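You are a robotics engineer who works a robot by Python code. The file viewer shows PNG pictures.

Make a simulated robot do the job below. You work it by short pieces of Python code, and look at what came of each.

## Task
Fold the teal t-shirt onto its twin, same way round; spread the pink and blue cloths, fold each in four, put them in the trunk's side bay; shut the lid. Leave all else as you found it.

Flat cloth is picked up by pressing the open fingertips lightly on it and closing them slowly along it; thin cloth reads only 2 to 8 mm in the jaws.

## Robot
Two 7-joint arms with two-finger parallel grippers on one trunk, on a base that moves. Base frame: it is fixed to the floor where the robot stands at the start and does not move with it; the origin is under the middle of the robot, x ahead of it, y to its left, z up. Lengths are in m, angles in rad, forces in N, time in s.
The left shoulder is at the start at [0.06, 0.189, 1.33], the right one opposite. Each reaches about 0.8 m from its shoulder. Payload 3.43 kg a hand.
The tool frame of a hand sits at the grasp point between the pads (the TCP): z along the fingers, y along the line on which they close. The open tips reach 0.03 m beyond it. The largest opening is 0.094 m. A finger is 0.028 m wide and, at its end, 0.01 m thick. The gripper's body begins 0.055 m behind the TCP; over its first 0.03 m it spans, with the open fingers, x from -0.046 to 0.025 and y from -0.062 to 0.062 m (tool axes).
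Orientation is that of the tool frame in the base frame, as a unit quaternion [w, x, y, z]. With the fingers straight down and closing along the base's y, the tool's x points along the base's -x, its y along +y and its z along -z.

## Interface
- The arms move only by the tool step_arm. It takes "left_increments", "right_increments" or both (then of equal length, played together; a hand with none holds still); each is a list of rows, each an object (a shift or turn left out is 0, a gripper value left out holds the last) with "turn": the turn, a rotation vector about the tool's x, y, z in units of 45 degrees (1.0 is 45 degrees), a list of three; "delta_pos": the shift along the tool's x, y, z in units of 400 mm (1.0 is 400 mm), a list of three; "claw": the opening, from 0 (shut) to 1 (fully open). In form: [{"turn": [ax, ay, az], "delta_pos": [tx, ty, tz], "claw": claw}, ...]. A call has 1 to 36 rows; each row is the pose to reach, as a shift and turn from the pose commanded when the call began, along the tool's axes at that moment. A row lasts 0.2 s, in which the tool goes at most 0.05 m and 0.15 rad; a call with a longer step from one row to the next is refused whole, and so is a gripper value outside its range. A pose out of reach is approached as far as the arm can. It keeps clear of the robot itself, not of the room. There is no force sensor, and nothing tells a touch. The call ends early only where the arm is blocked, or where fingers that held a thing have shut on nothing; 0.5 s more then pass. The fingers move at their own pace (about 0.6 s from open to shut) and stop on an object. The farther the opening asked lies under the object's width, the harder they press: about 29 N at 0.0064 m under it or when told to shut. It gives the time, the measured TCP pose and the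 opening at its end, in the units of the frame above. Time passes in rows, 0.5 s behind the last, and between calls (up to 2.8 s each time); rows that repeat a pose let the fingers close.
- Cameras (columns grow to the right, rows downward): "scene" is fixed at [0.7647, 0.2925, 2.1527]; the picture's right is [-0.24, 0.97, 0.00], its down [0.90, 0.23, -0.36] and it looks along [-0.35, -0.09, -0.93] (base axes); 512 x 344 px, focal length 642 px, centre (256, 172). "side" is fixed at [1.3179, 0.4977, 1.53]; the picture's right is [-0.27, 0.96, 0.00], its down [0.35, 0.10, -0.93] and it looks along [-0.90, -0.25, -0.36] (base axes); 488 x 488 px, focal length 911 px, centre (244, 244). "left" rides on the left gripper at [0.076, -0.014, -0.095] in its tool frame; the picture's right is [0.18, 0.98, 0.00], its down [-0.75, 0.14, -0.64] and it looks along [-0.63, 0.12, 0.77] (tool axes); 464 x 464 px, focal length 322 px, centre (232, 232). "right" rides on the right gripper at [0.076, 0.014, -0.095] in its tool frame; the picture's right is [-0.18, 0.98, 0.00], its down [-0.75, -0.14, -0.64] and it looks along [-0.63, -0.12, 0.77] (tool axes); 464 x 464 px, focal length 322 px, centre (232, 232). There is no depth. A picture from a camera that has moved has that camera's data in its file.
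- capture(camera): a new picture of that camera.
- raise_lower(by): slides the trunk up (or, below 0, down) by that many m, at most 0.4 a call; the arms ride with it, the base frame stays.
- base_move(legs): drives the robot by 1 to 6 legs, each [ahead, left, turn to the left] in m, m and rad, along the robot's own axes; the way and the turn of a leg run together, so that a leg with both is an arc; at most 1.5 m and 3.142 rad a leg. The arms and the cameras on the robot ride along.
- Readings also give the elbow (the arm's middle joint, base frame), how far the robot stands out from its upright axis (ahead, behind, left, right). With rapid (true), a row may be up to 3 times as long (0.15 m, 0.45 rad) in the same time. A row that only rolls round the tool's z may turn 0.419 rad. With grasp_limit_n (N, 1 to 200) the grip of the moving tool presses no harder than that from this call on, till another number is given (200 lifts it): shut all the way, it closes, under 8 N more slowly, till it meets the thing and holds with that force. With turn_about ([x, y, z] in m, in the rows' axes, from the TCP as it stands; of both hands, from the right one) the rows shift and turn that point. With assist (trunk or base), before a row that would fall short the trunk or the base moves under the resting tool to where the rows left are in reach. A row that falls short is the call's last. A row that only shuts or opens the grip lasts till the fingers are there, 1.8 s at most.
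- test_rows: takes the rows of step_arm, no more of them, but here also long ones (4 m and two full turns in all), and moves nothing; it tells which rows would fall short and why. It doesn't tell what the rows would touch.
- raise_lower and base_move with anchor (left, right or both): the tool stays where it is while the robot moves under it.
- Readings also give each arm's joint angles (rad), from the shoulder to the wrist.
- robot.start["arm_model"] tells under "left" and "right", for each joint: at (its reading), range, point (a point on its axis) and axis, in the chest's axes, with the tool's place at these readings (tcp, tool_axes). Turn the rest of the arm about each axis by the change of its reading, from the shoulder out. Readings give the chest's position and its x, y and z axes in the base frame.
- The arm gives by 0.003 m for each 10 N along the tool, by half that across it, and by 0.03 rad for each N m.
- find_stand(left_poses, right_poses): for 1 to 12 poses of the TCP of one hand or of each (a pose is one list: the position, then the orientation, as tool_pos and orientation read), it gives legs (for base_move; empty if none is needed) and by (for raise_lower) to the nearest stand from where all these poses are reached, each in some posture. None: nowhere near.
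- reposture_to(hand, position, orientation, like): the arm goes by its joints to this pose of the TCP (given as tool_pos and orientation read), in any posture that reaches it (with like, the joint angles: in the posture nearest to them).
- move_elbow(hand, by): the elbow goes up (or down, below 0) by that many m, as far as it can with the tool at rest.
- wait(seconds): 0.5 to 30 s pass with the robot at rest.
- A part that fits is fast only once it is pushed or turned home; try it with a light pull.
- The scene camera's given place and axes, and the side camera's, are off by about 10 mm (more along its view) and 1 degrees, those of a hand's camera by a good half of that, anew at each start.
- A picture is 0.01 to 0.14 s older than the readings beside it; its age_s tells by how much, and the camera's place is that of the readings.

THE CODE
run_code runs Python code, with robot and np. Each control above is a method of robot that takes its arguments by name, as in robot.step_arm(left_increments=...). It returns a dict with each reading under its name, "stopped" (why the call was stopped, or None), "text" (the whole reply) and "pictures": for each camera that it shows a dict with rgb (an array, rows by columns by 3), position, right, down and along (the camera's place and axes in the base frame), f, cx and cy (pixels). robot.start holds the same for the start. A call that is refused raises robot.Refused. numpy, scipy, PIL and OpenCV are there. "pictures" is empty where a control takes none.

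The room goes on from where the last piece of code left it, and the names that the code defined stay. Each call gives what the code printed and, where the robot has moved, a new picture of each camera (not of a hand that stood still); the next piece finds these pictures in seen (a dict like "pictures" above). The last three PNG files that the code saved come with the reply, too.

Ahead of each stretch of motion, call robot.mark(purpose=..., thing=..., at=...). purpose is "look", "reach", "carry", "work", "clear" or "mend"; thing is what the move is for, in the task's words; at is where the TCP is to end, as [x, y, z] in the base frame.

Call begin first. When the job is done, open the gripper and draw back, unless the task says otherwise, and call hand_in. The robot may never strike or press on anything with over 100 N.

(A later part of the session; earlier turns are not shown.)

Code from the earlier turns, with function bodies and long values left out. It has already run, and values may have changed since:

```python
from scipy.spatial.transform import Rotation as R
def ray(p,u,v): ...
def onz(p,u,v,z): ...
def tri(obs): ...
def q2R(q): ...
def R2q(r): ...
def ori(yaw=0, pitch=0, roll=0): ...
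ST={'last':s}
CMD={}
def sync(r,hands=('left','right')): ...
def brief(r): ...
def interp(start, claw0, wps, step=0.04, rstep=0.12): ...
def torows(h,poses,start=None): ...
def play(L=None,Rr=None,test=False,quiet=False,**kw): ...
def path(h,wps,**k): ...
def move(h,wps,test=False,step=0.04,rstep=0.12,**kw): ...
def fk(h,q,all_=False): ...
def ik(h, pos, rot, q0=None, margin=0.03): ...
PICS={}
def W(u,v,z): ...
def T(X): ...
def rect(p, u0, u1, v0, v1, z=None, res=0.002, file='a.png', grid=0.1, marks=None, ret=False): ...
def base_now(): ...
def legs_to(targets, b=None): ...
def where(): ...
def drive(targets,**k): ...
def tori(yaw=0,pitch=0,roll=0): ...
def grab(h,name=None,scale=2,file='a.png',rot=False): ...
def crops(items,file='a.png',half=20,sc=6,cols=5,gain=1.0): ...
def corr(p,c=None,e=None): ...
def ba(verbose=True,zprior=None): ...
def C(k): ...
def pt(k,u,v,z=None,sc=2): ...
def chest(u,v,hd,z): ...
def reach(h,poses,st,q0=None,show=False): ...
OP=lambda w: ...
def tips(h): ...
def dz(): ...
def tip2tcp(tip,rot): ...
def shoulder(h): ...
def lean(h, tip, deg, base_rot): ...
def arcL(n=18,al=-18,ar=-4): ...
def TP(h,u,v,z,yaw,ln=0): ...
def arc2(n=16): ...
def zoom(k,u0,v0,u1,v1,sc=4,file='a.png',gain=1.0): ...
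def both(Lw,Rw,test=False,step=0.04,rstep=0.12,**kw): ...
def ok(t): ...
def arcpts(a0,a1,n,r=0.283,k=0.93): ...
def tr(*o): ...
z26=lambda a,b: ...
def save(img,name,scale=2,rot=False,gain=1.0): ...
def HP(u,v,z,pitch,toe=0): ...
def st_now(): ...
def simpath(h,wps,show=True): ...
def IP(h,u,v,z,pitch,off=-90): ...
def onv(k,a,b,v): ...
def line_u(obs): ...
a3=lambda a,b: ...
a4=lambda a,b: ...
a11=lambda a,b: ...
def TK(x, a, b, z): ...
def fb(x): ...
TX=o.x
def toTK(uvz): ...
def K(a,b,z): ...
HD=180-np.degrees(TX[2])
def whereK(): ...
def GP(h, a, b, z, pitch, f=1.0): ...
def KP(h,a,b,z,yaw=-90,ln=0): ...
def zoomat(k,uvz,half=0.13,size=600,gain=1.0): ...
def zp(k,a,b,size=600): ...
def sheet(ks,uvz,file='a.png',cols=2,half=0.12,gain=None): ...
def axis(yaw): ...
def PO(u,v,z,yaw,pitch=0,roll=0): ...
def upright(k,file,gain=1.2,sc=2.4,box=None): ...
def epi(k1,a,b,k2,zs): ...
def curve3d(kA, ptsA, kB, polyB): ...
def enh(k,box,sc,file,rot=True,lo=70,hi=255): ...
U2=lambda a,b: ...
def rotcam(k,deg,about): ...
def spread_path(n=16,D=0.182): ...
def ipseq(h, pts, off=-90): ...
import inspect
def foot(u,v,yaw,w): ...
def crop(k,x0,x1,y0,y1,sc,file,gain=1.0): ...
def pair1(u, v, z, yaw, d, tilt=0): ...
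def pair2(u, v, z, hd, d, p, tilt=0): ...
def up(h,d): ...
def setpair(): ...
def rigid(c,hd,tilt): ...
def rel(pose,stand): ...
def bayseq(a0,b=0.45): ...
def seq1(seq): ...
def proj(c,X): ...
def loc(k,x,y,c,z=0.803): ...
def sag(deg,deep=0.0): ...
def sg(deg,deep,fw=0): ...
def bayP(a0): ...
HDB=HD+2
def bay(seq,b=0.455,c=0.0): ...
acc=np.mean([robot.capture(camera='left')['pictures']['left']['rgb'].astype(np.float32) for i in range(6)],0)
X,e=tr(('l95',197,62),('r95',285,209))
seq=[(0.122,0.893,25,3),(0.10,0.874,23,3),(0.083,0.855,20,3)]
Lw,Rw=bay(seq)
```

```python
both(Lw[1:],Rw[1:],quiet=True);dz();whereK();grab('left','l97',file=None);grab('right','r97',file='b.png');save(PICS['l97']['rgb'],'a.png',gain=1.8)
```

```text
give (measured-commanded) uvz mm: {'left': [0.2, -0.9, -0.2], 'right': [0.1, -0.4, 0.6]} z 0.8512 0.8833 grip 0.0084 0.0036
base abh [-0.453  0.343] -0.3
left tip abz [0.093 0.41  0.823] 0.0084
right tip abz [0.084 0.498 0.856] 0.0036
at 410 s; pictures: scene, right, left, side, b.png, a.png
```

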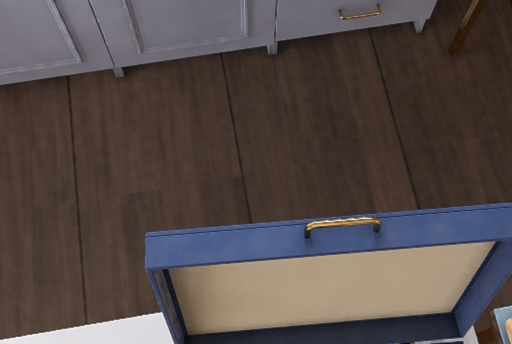

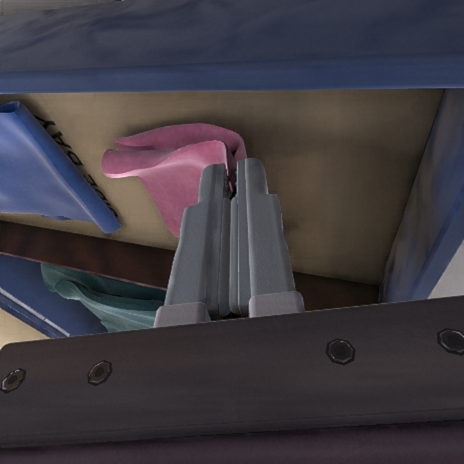

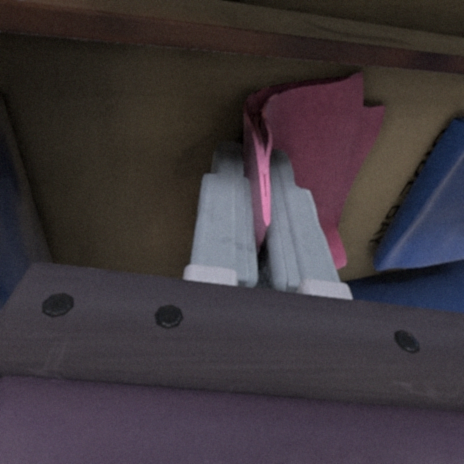

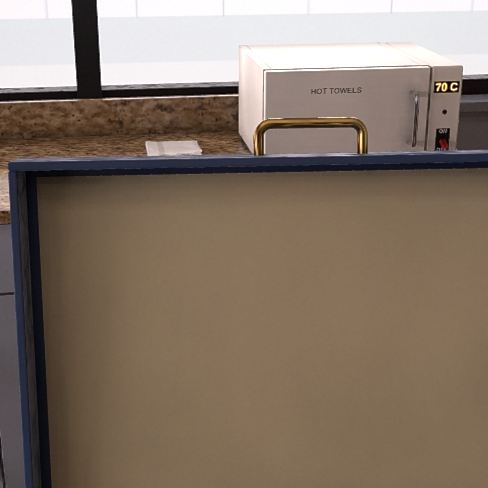

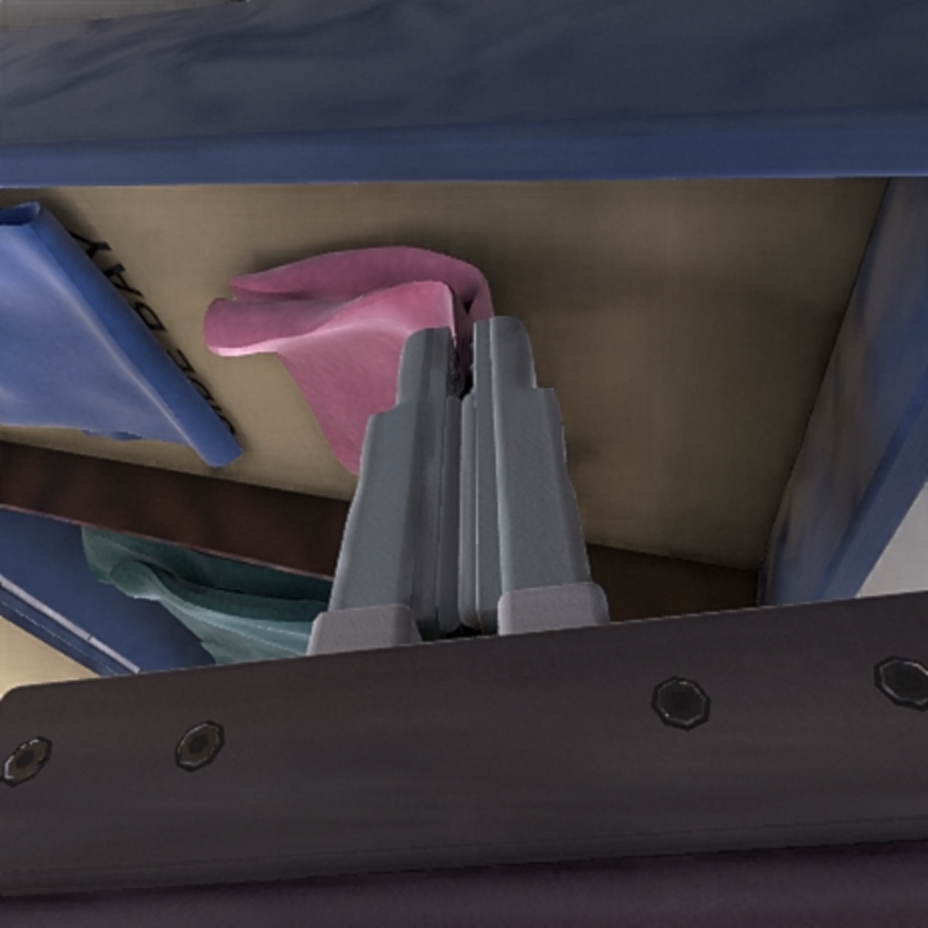

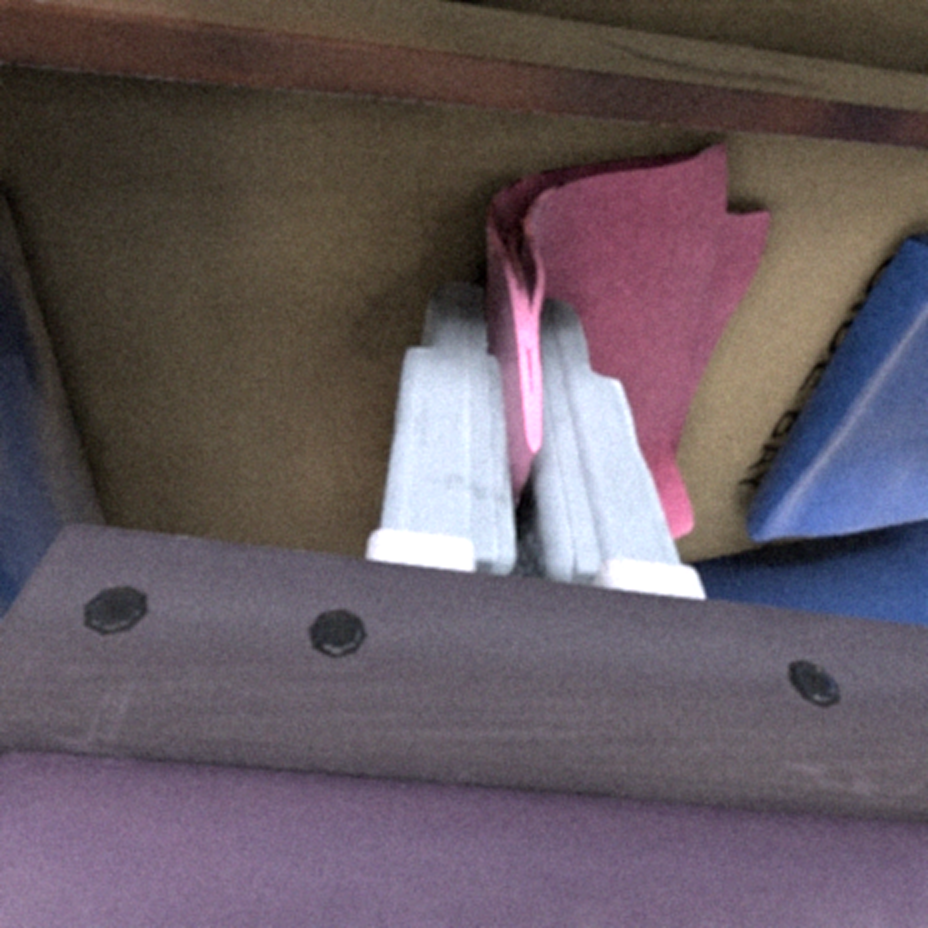

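```python
def bay2(a,z,t,b=0.455):
    Lp,Rp=rigid(TK(TX,a,b,z),HDB,t);return (Lp[0]-Lp[1].apply([0,0,0.028]),Lp[1]),Rp
Lw=[CMD['left']+(OP(0.022),2)];Rw=[CMD['right']+(0.0,2)]
for a,z,t,cl,cr,n in[(0.066,0.834,19,0.022,0,4),(0.064,0.832,17,0.02,0.018,3),(0.057,0.84,6,0.018,0.018,2),(0.057,0.885,0,0.018,0.018,2)]:
    Lp,Rp=bay2(a,z,t);Lw.append(Lp+(OP(cl),n));Rw.append(Rp+(OP(cr),n))
Lw+=[KP('left',0.08,0.365,0.975,-80,4)+(OP(0.05),)];Rw+=[KP('right',0.08,0.505,0.975,75,4)+(OP(0.05),)]
if ok(both(Lw,Rw,test=True)):
    both(Lw[:2],Rw[:2],quiet=True)
    robot.mark(purpose='clear',thing='pink cloth',at=[float(x) for x in TK(TX,0.08,0.505,1.0)])
    both(Lw[2:],Rw[2:]);grab('left','l98',file=None);grab('right','r98',file='b.png');save(PICS['l98']['rgb'],'a.png',gain=1.5)
```

```text
every row is in reach
t 414.7 stopped None base [1.415, 0.7445, -2.806] chest z 1.269
  left [0.908, 0.585, 1.0059] [0.015, 0.864, -0.502, -0.031] grip 0.0496 q [-0.41, 0.777, 0.656, 0.883, 0.0, 0.752, -0.979] cmd [0.9074 0.5866 1.0049]
  right [0.8594, 0.7192, 1.0047] [-0.013, 0.677, 0.735, -0.031] grip 0.0496 q [-0.066, 0.721, 0.524, 1.253, 0.002, 0.574, -1.253] cmd [0.8604 0.7195 1.0049]
at 415 s; pictures: scene, right, left, side, b.png, a.png
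```

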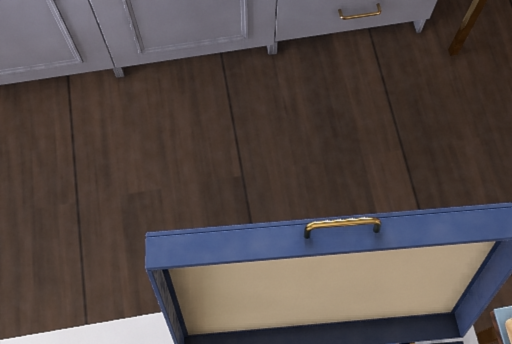

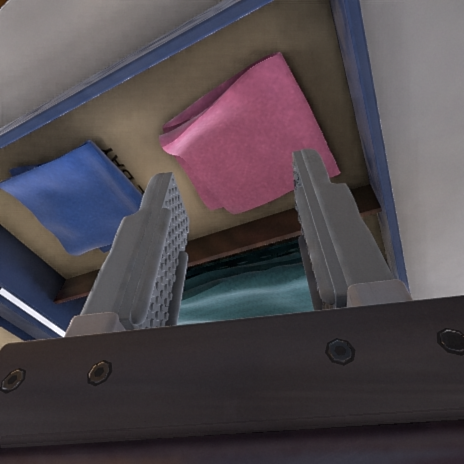

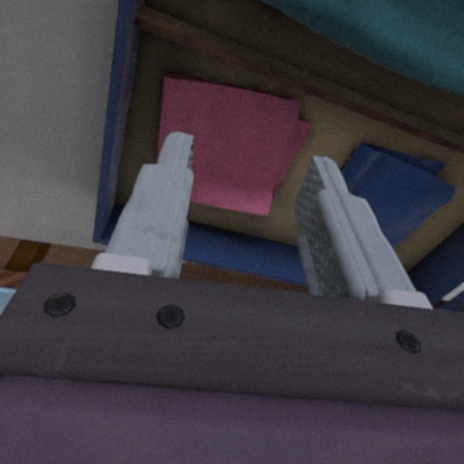

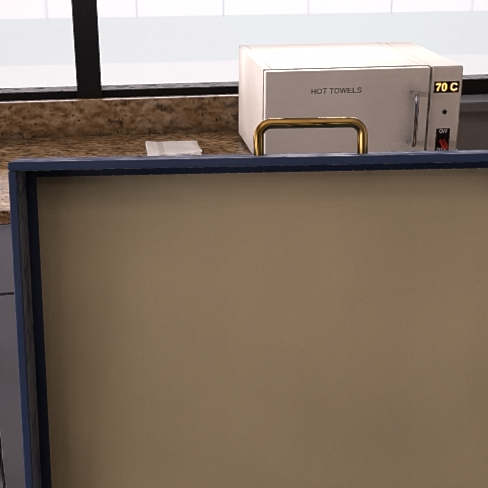

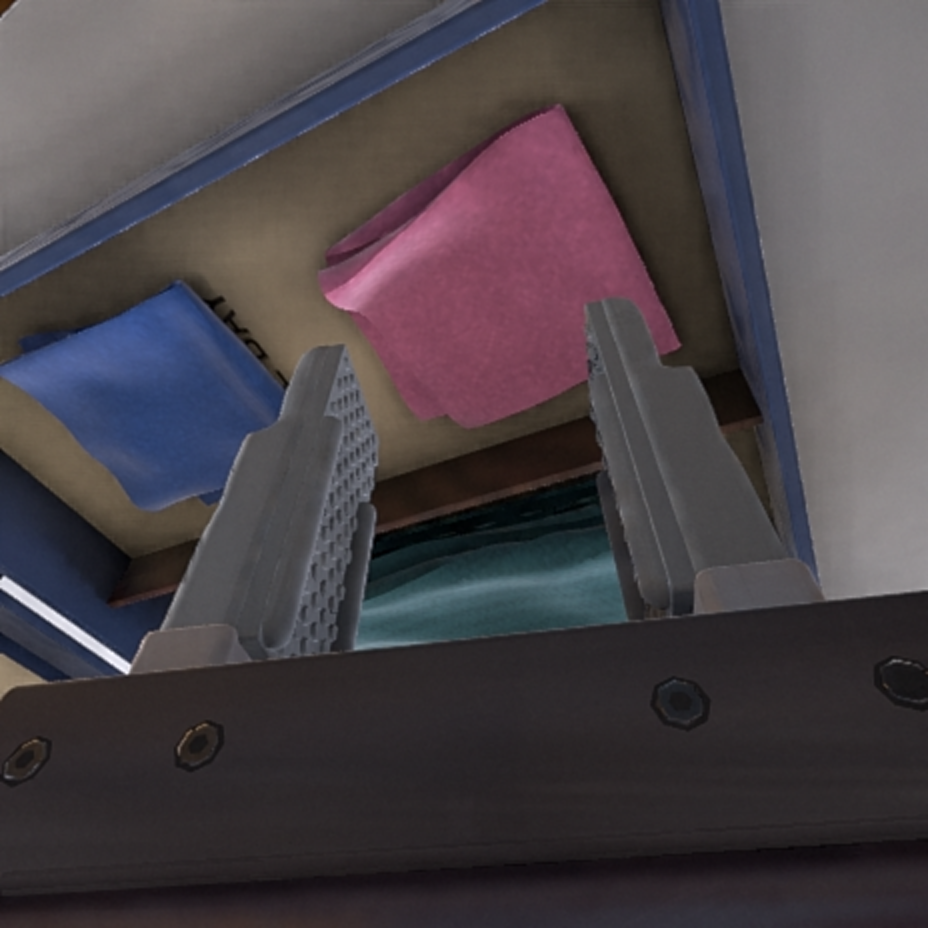

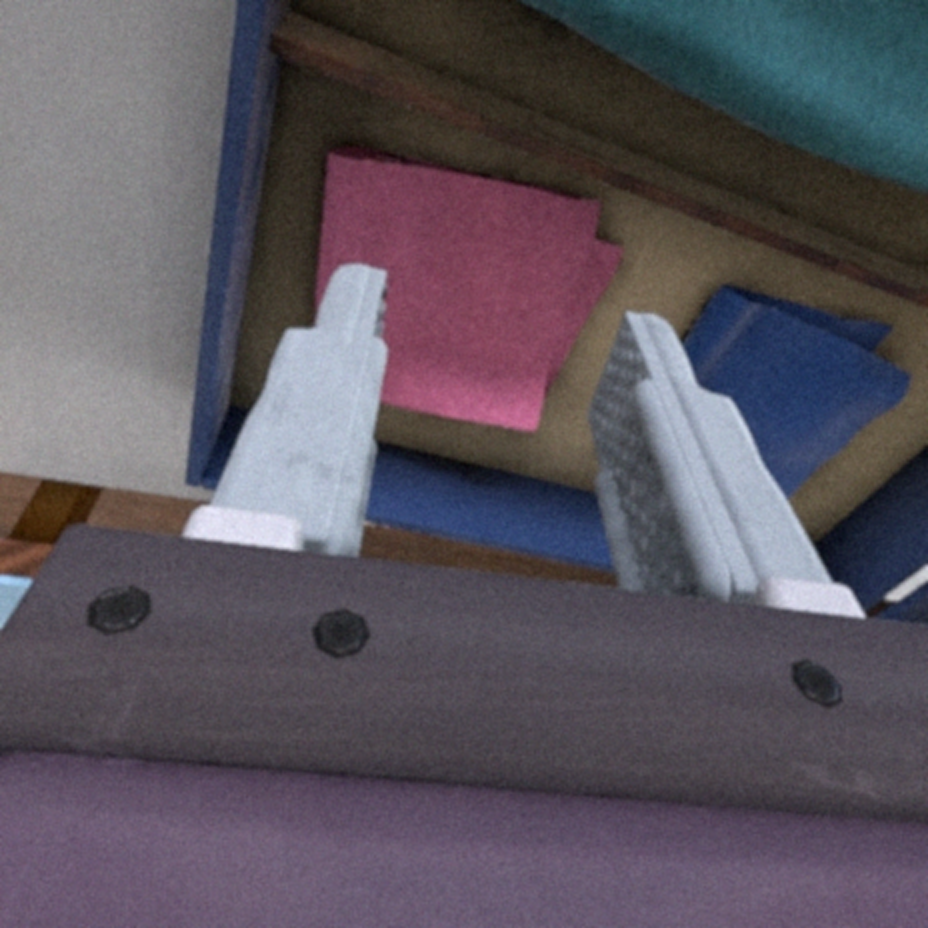

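```python
for nm,k,x,y,z in [('fold left','l98',330,153,0.81),('top corner','l98',598,201,0.808),('inner corner','l98',622,246,0.806),('closed corner','r98',560,105,0.812),('bottom far right','r98',327,250,0.806)]:
    print(nm,toTK(pt(k,x,y,z)))
X,e=tr(('l98',268,215),('r98',164,150));print('tube top',toTK(X),e)
X,e=tr(('l98',299,100.5),('r98',234,213));print('top corner tri',toTK(X),e)
grab('scene','s99',file='a.png');grab('side','d99',file='b.png')
for k in('s99','d99'): print(k,C(k)['position'],PICS[k]['position'])
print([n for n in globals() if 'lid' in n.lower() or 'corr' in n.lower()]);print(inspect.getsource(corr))
```

```text
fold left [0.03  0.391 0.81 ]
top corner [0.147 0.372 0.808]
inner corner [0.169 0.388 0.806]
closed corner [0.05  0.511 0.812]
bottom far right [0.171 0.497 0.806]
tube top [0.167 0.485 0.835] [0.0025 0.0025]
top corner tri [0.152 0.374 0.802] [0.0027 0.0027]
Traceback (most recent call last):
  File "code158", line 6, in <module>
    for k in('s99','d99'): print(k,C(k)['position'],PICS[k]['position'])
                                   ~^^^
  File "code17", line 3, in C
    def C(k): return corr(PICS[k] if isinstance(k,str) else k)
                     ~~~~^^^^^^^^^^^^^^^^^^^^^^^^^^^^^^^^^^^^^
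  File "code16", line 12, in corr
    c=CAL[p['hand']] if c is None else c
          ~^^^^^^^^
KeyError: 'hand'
at 415 s; pictures: a.png, b.png
```

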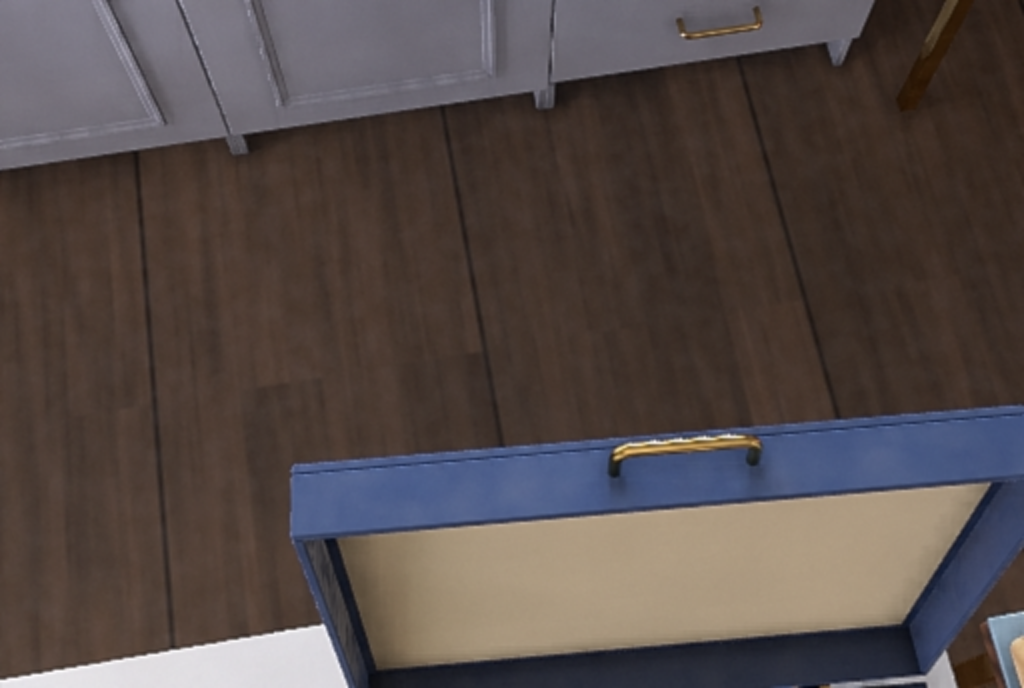

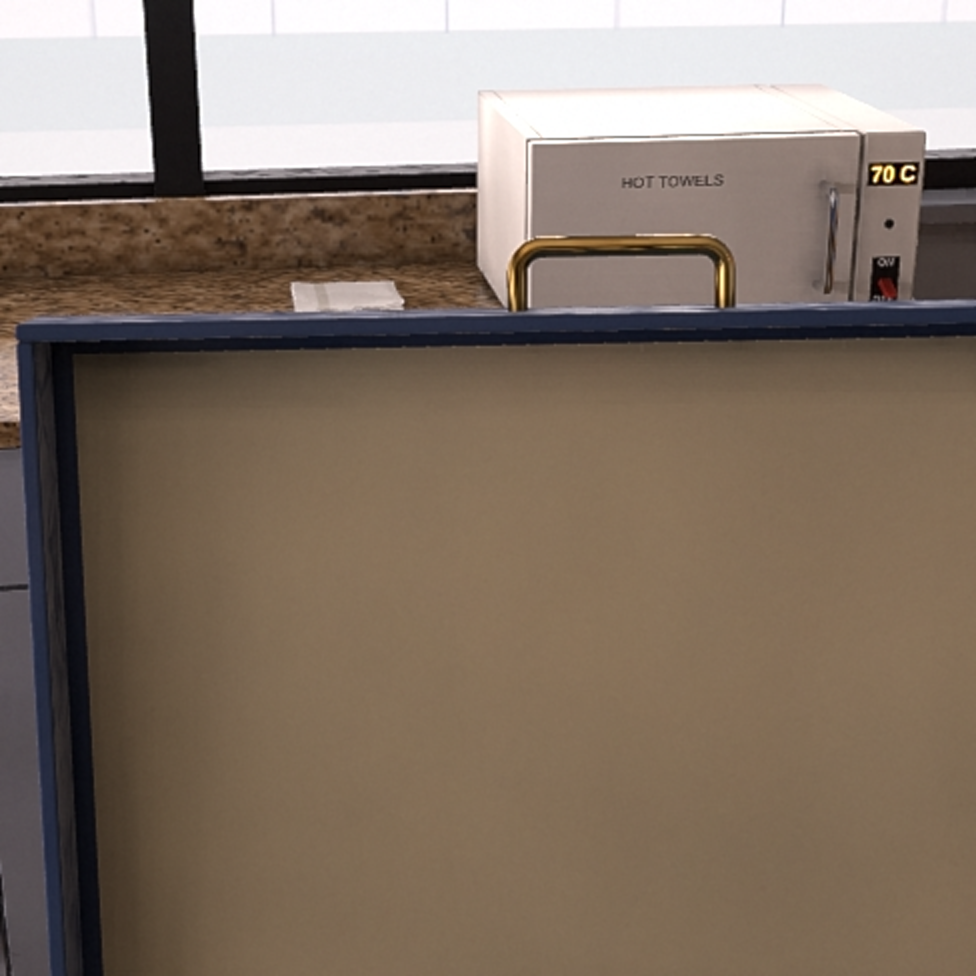

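```python
S=PICS['s99'];Dd=PICS['d99']
def t2(s,d):
    X,e=tri([(S,s[0]/2,s[1]/2),(Dd,d[0]/2,d[1]/2)]);return toTK(T(X)),e
print('rim front-left',t2((291,541),(17,339)))
print('top front-left',t2((294,465),(19,324)))
print('bar left',t2((626,450),(535,246)),'bar right',t2((745,441),(708,243)),'bar mid',t2((685,445),(620,244)))
for z in(0.868,): print('hinge',toTK(T(onz(S,921/2,675/2,z))))
am=robot.start['arm_model']['right'];print({k:(v if k!='joints' else None) for k,v in am.items()} if isinstance(am,dict) else am)
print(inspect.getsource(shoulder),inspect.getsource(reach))
```

```text
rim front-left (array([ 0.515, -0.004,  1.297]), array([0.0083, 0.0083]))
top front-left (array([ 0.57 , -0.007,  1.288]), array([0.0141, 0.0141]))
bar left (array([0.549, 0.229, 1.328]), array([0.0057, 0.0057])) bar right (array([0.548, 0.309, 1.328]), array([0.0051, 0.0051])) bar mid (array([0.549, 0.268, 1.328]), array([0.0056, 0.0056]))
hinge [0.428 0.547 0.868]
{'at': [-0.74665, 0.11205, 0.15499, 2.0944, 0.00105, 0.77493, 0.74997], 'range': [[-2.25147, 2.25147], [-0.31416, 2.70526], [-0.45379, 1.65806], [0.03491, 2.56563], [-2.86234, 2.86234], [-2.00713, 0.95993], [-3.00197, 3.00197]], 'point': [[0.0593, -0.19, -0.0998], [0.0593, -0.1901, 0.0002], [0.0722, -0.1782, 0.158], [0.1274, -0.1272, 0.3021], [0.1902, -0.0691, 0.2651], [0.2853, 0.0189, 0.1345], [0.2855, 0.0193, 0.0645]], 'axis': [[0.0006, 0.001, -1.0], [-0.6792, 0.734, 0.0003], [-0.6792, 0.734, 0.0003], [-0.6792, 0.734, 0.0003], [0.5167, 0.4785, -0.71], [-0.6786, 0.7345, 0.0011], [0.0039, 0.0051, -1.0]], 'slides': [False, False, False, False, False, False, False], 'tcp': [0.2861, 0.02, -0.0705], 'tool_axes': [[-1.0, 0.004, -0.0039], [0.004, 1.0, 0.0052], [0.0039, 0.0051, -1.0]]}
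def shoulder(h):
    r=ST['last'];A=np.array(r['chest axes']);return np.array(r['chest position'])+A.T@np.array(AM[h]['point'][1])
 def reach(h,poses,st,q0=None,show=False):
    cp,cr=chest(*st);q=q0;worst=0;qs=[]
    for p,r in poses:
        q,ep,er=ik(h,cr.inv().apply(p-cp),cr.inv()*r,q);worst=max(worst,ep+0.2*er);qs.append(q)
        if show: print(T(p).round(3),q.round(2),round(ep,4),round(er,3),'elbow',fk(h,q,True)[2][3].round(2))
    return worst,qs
at 415 s; pictures: none, as the robot has not moved
```

```python
robot.mark(purpose='work',thing='pink cloth: pat the fold flat',at=[float(x) for x in TK(TX,0.135,0.49,0.842)])
w=OP(0.04)
Rw=[KP('right',0.135,0.474,0.855,96,3)+(w,),KP('right',0.135,0.481,0.826,96,3)+(w,2),KP('right',0.135,0.489,0.8125,96,3)+(w,3)]
Lw=[KP('left',-0.02,0.22,1.0,-80,2)+(OP(0.06),),KP('left',-0.06,0.16,1.0,-80,1)+(OP(0.06),2),KP('left',-0.11,0.09,1.0,-80,0)+(OP(0.06),3)]
if ok(both(Lw,Rw,test=True)):
    both(Lw,Rw);dz();grab('right','r99',file='a.png')
```

```text
every row is in reach
t 417.7 stopped None base [1.415, 0.7445, -2.806] chest z 1.269
  left [1.1778, 0.3895, 1.0307] [0.002, 0.864, -0.503, 0.0] grip 0.0608 q [0.239, 0.007, 1.051, 1.71, -0.003, 0.368, -1.627] cmd [1.1764 0.3912 1.03  ]
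  right [0.8132, 0.6842, 0.8457] [-0.014, 0.533, 0.846, -0.023] grip 0.0384 q [-0.091, 1.463, 0.274, 0.656, 0.002, 0.695, -1.593] cmd [0.8134 0.6858 0.8425]
give (measured-commanded) uvz mm: {'left': [0.5, -2.1, 0.7], 'right': [-0.9, -1.4, 3.2]} z 1.0307 0.8457 grip 0.0608 0.0384
at 418 s; pictures: scene, right, left, side, a.png
```

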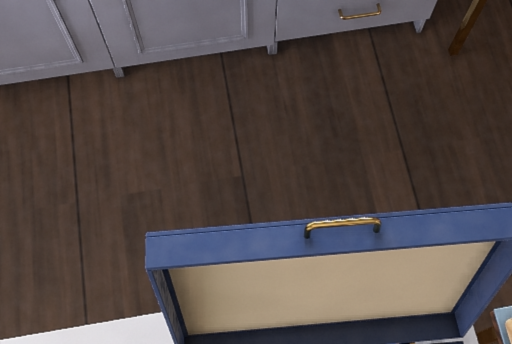

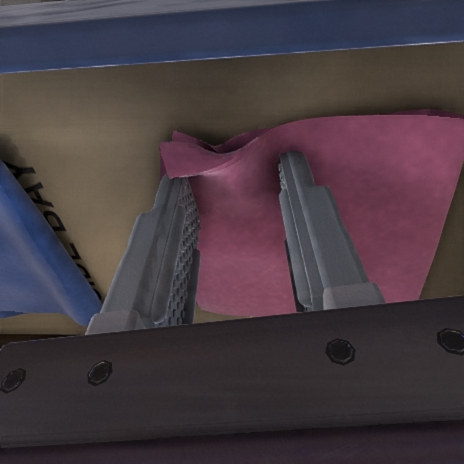

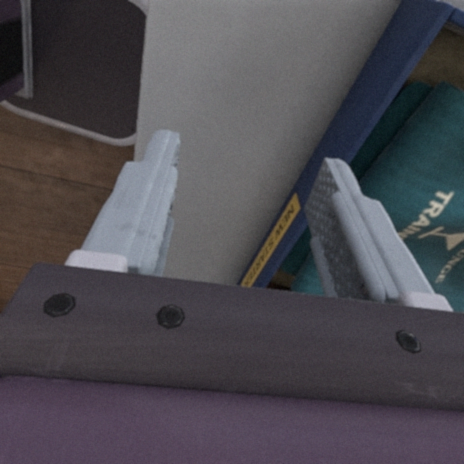

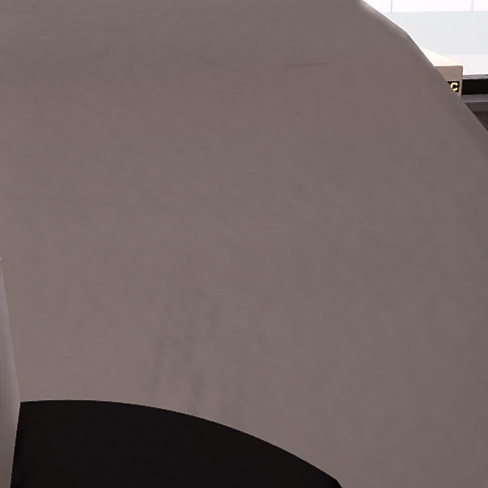

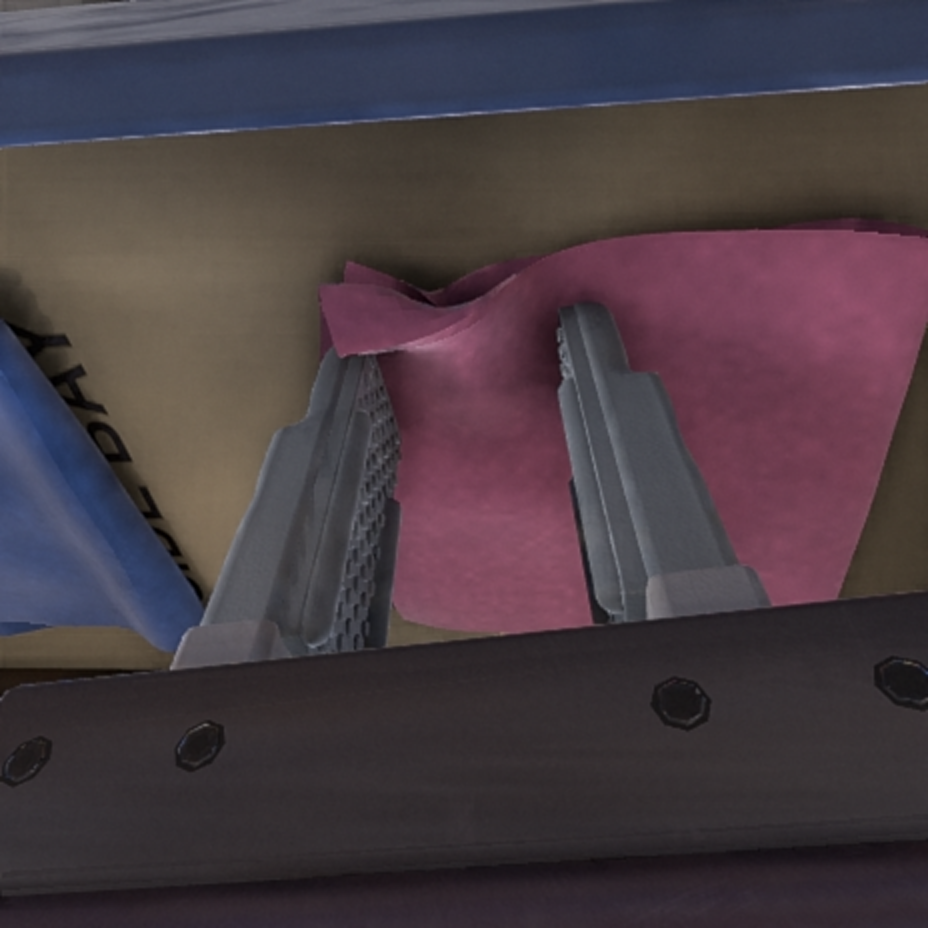

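```python
Rw=[KP('right',0.135,0.490,0.8205,96,3)+(w,1),KP('right',0.135,0.507,0.8195,96,3)+(w,3),KP('right',0.135,0.508,0.8135,96,3)+(w,2)]
move('right',Rw,quiet=True);dz();grab('right','r100',file='a.png')
```

```text
give (measured-commanded) uvz mm: {'left': [0.3, -1.5, 0.8], 'right': [0.0, -1.4, 2.5]} z 1.0308 0.846 grip 0.0608 0.0384
at 419 s; pictures: scene, right, side, a.png
```

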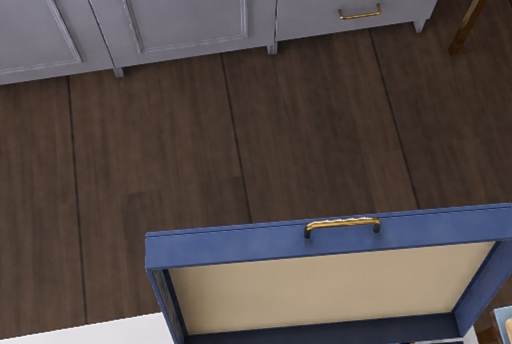

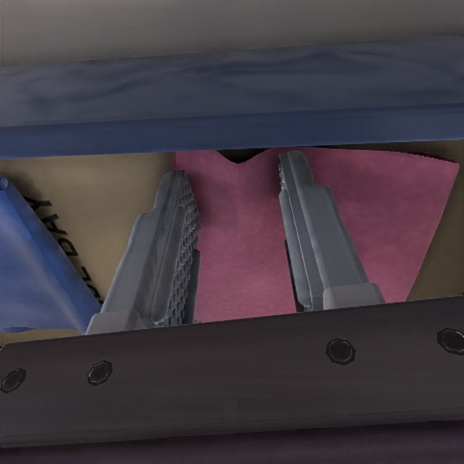

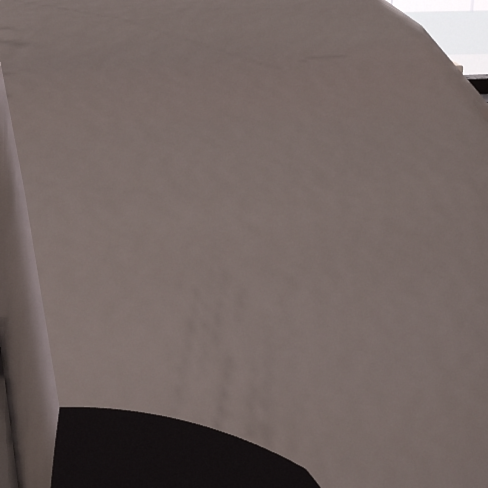

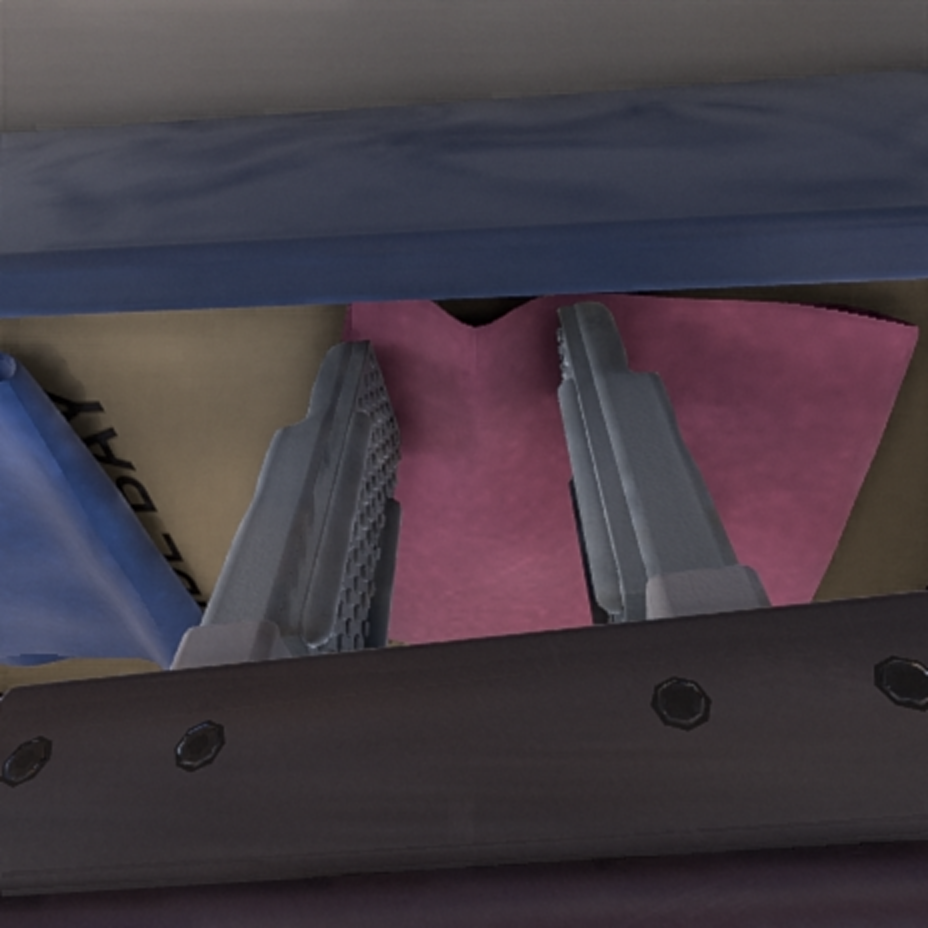

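```python
robot.mark(purpose='clear',thing='pink cloth',at=[float(x) for x in TK(TX,0.14,0.515,1.06)])
move('right',[KP('right',0.135,0.508,0.83,96,3)+(w,2),KP('right',0.14,0.515,1.03,90,8)+(OP(0.045),)],quiet=True)
grab('right','r101',file='a.png');rect(C('r101'),0.68,1.15,0.10,0.42,z=0.812,res=0.0005,grid=0.05,file='b.png')
where()
```

```text
base u,v,hd [1.596 0.102] -184.9 chest z 1.2686
  left uvz [ 1.2327 -0.124   1.0305] grip 0.0608
  right uvz [1.0222 0.3189 1.059 ] grip 0.0448
at 421 s; pictures: scene, right, side, a.png, b.png
```

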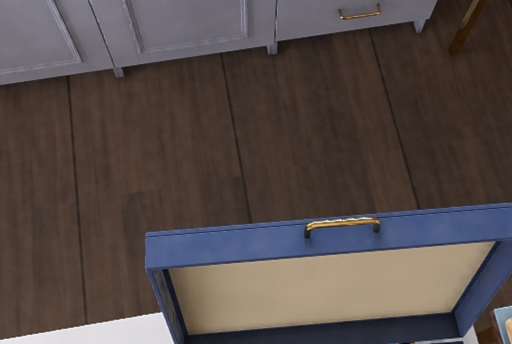

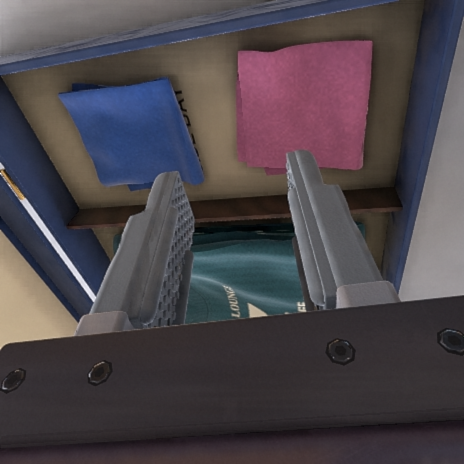

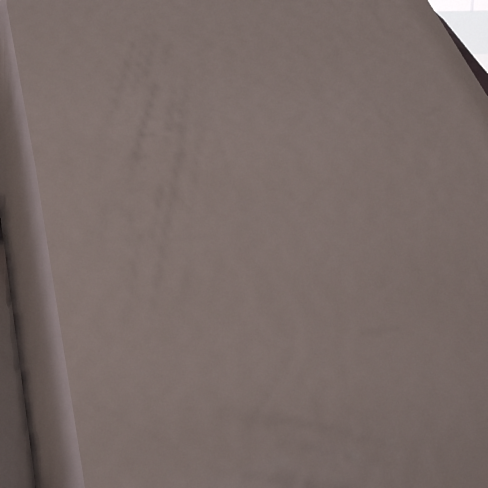

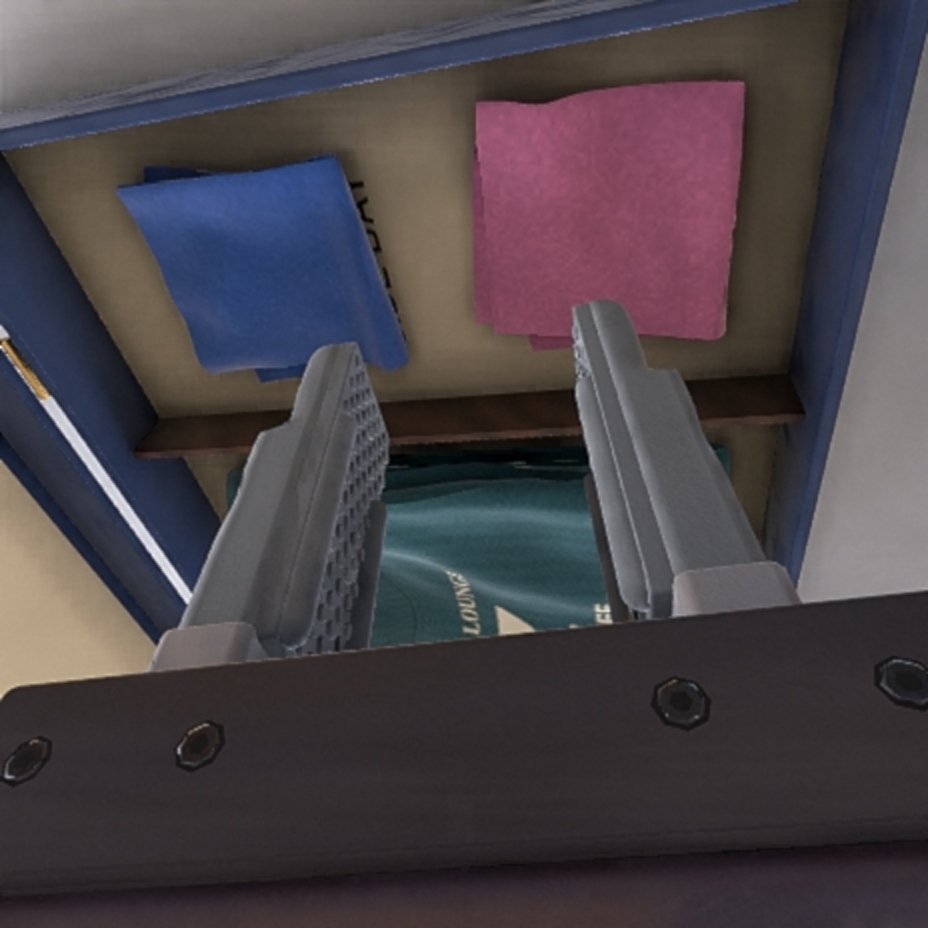

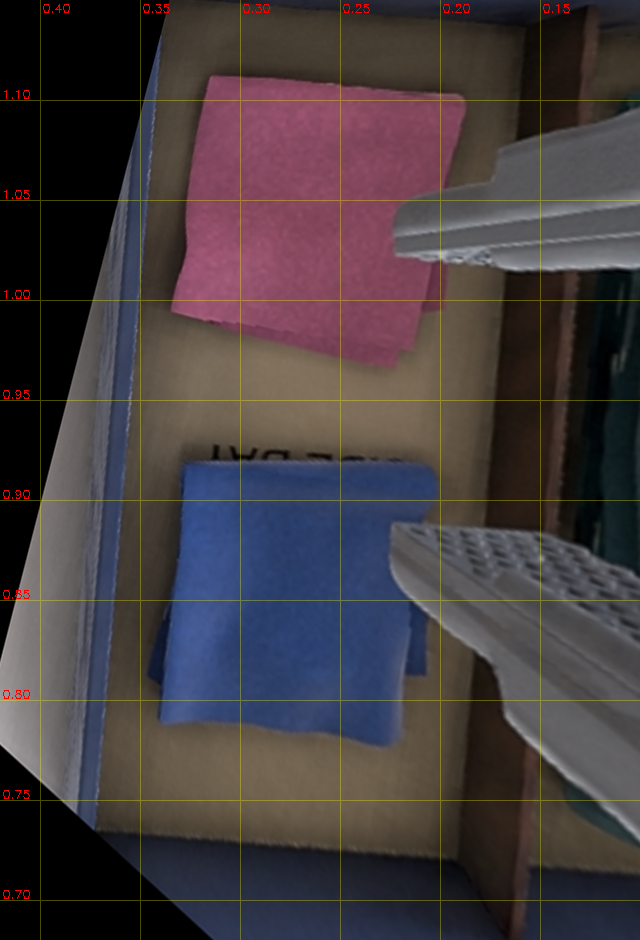

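```python
LID=dict(Ha=0.435,Hz=0.870,r=0.471,o=0.028,b=0.273)
def barpos(th):
    t=np.radians(th);return LID['Ha']-LID['r']*np.cos(t)+LID['o']*np.sin(t),LID['Hz']+LID['r']*np.sin(t)+LID['o']*np.cos(t)
Bx=TK(TX,0,1,0)-TK(TX,0,0,0);Ax=TK(TX,1,0,0)-TK(TX,0,0,0)
def HP(a,z,phi,back=0.0,b=None):
    rot=R.from_rotvec(Bx*np.radians(phi))*tori(HD+90)
    P_=TK(TX,a,LID['b'] if b is None else b,z);return P_-rot.apply([0,0,0.017+back]),rot
print(HP(0,1,40)[1].apply([0,0,1])@Ax)
def standK(a,b,z): t=T(TK(TX,a,b,0));return (t[0],t[1],HD,z)
q0=np.array(ST['last']['right_joint angles'])
for ab,cz,phi in [(-0.18,1.27,45),(-0.18,1.27,55),(-0.17,1.27,50),(-0.18,1.36,45),(-0.17,1.40,35),(-0.17,1.36,40)]:
    st=standK(ab,0.083,cz);e,qs=reach('right',[HP(*barpos(th),phi) for th in(100.6,85,70,60)],st,q0);print(ab,cz,phi,round(e,4),[round(q[5],2) for q in qs],qs[0].round(2))
for ab,cz,phi in [(-0.42,1.27,45),(-0.42,1.36,45),(-0.45,1.36,45),(-0.45,1.36,55)]:
    st=standK(ab,0.083,cz);e,qs=reach('right',[HP(*barpos(th),phi) for th in(62,45,30,15,0)],st,q0);print(ab,cz,phi,round(e,4),[round(q[5],2) for q in qs],qs[-1].round(2))
```

```text
0.6427876096865394
-0.18 1.27 45 0.0 [np.float64(0.72), np.float64(0.48), np.float64(0.29), np.float64(0.14)] [-0.    0.63  0.28  0.72 -0.    0.72 -1.57]
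-0.18 1.27 55 0.0157 [np.float64(0.38), np.float64(0.2), np.float64(-0.01), np.float64(-0.14)] [-0.    0.46  0.46  0.89 -0.    0.38 -1.57]
-0.17 1.27 50 0.0131 [np.float64(0.52), np.float64(0.33), np.float64(0.13), np.float64(0.02)] [-0.    0.48  0.41  0.87 -0.    0.52 -1.57]
-0.18 1.36 45 0.0002 [np.float64(0.46), np.float64(0.22), np.float64(-0.0), np.float64(-0.24)] [-0.    0.61  0.45  0.84 -0.    0.46 -1.57]
-0.17 1.4 35 0.0 [np.float64(0.66), np.float64(0.37), np.float64(0.16), np.float64(-0.09)] [-0.    0.74  0.37  0.77 -0.    0.66 -1.57]
-0.17 1.36 40 0.0 [np.float64(0.59), np.float64(0.34), np.float64(0.14), np.float64(-0.1)] [-0.    0.63  0.4   0.82 -0.    0.59 -1.57]
-0.42 1.27 45 0.0 [np.float64(0.45), np.float64(0.06), np.float64(-0.32), np.float64(-0.74), np.float64(-1.01)] [ 0.    0.38  1.57  1.41 -0.   -1.01 -1.57]
-0.42 1.36 45 0.0 [np.float64(0.21), np.float64(-0.2), np.float64(-0.59), np.float64(-0.93), np.float64(-1.09)] [ 0.    0.9   1.44  1.1  -0.   -1.09 -1.57]
-0.45 1.36 45 0.0 [np.float64(0.28), np.float64(-0.14), np.float64(-0.53), np.float64(-0.86), np.float64(-1.01)] [ 0.    0.93  1.35  1.09 -0.   -1.01 -1.57]
-0.45 1.36 55 0.0001 [np.float64(-0.02), np.float64(-0.43), np.float64(-0.82), np.float64(-1.13), np.float64(-1.25)] [ 0.    1.06  1.37  0.99 -0.   -1.25 -1.57]
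at 421 s; pictures: none, as the robot has not moved
```

```python
st=standK(-0.178,0.083,0)[:3];print(st)
robot.mark(purpose='reach',thing='lid handle',at=[float(x) for x in HP(*barpos(100.6),45)[0]])
pre=rel(HP(0.43,1.425,45),st)
mid=KP('right',0.14,0.525,1.22,90,27)
Rw=[mid+(OP(0.04),),pre+(OP(0.036),)]
if ok(move('right',Rw,test=True)):
    move('right',Rw,step=0.045);drive([st]);whereK()
    grab('right','r102',file='a.png');grab('scene','s102',file='b.png');grab('side','d102',file='c.png')
    print('shoulder',toTK(T(shoulder('right'))))
```

```text
(np.float64(1.3008845925120902), np.float64(-0.1355985627172536), np.float64(175.46225334141417))
every row is in reach
t 424.2 stopped None base [1.415, 0.7445, -2.806] chest z 1.2688
  left [1.1769, 0.3903, 1.0308] [0.002, 0.864, -0.503, 0.0] grip 0.0608 q [0.237, 0.065, 0.962, 1.772, -0.003, 0.339, -1.625] cmd [1.1764 0.3912 1.03  ]
  right [0.7907, 0.727, 1.4374] [-0.221, 0.534, 0.754, -0.312] grip 0.0356 q [0.0, 0.094, 0.37, 1.122, 0.002, 0.768, -1.573] cmd [0.7897 0.7276 1.437 ]
[[0.274 0.261 0.006]]
None
base u,v,hd [ 1.299 -0.129] -185.0 chest z 1.2685
  left uvz [ 0.9372 -0.3553  1.0306] grip 0.0608
  right uvz [0.722  0.1094 1.4372] grip 0.0356
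base abh [-0.176  0.09 ] -0.4
left tip abz [ 0.167 -0.165  1.001] 0.0608
right tip abz [0.44  0.282 1.416] 0.0356
shoulder [-0.116  0.281  1.269]
at 427 s; pictures: scene, right, left, side, a.png, b.png, c.png
```

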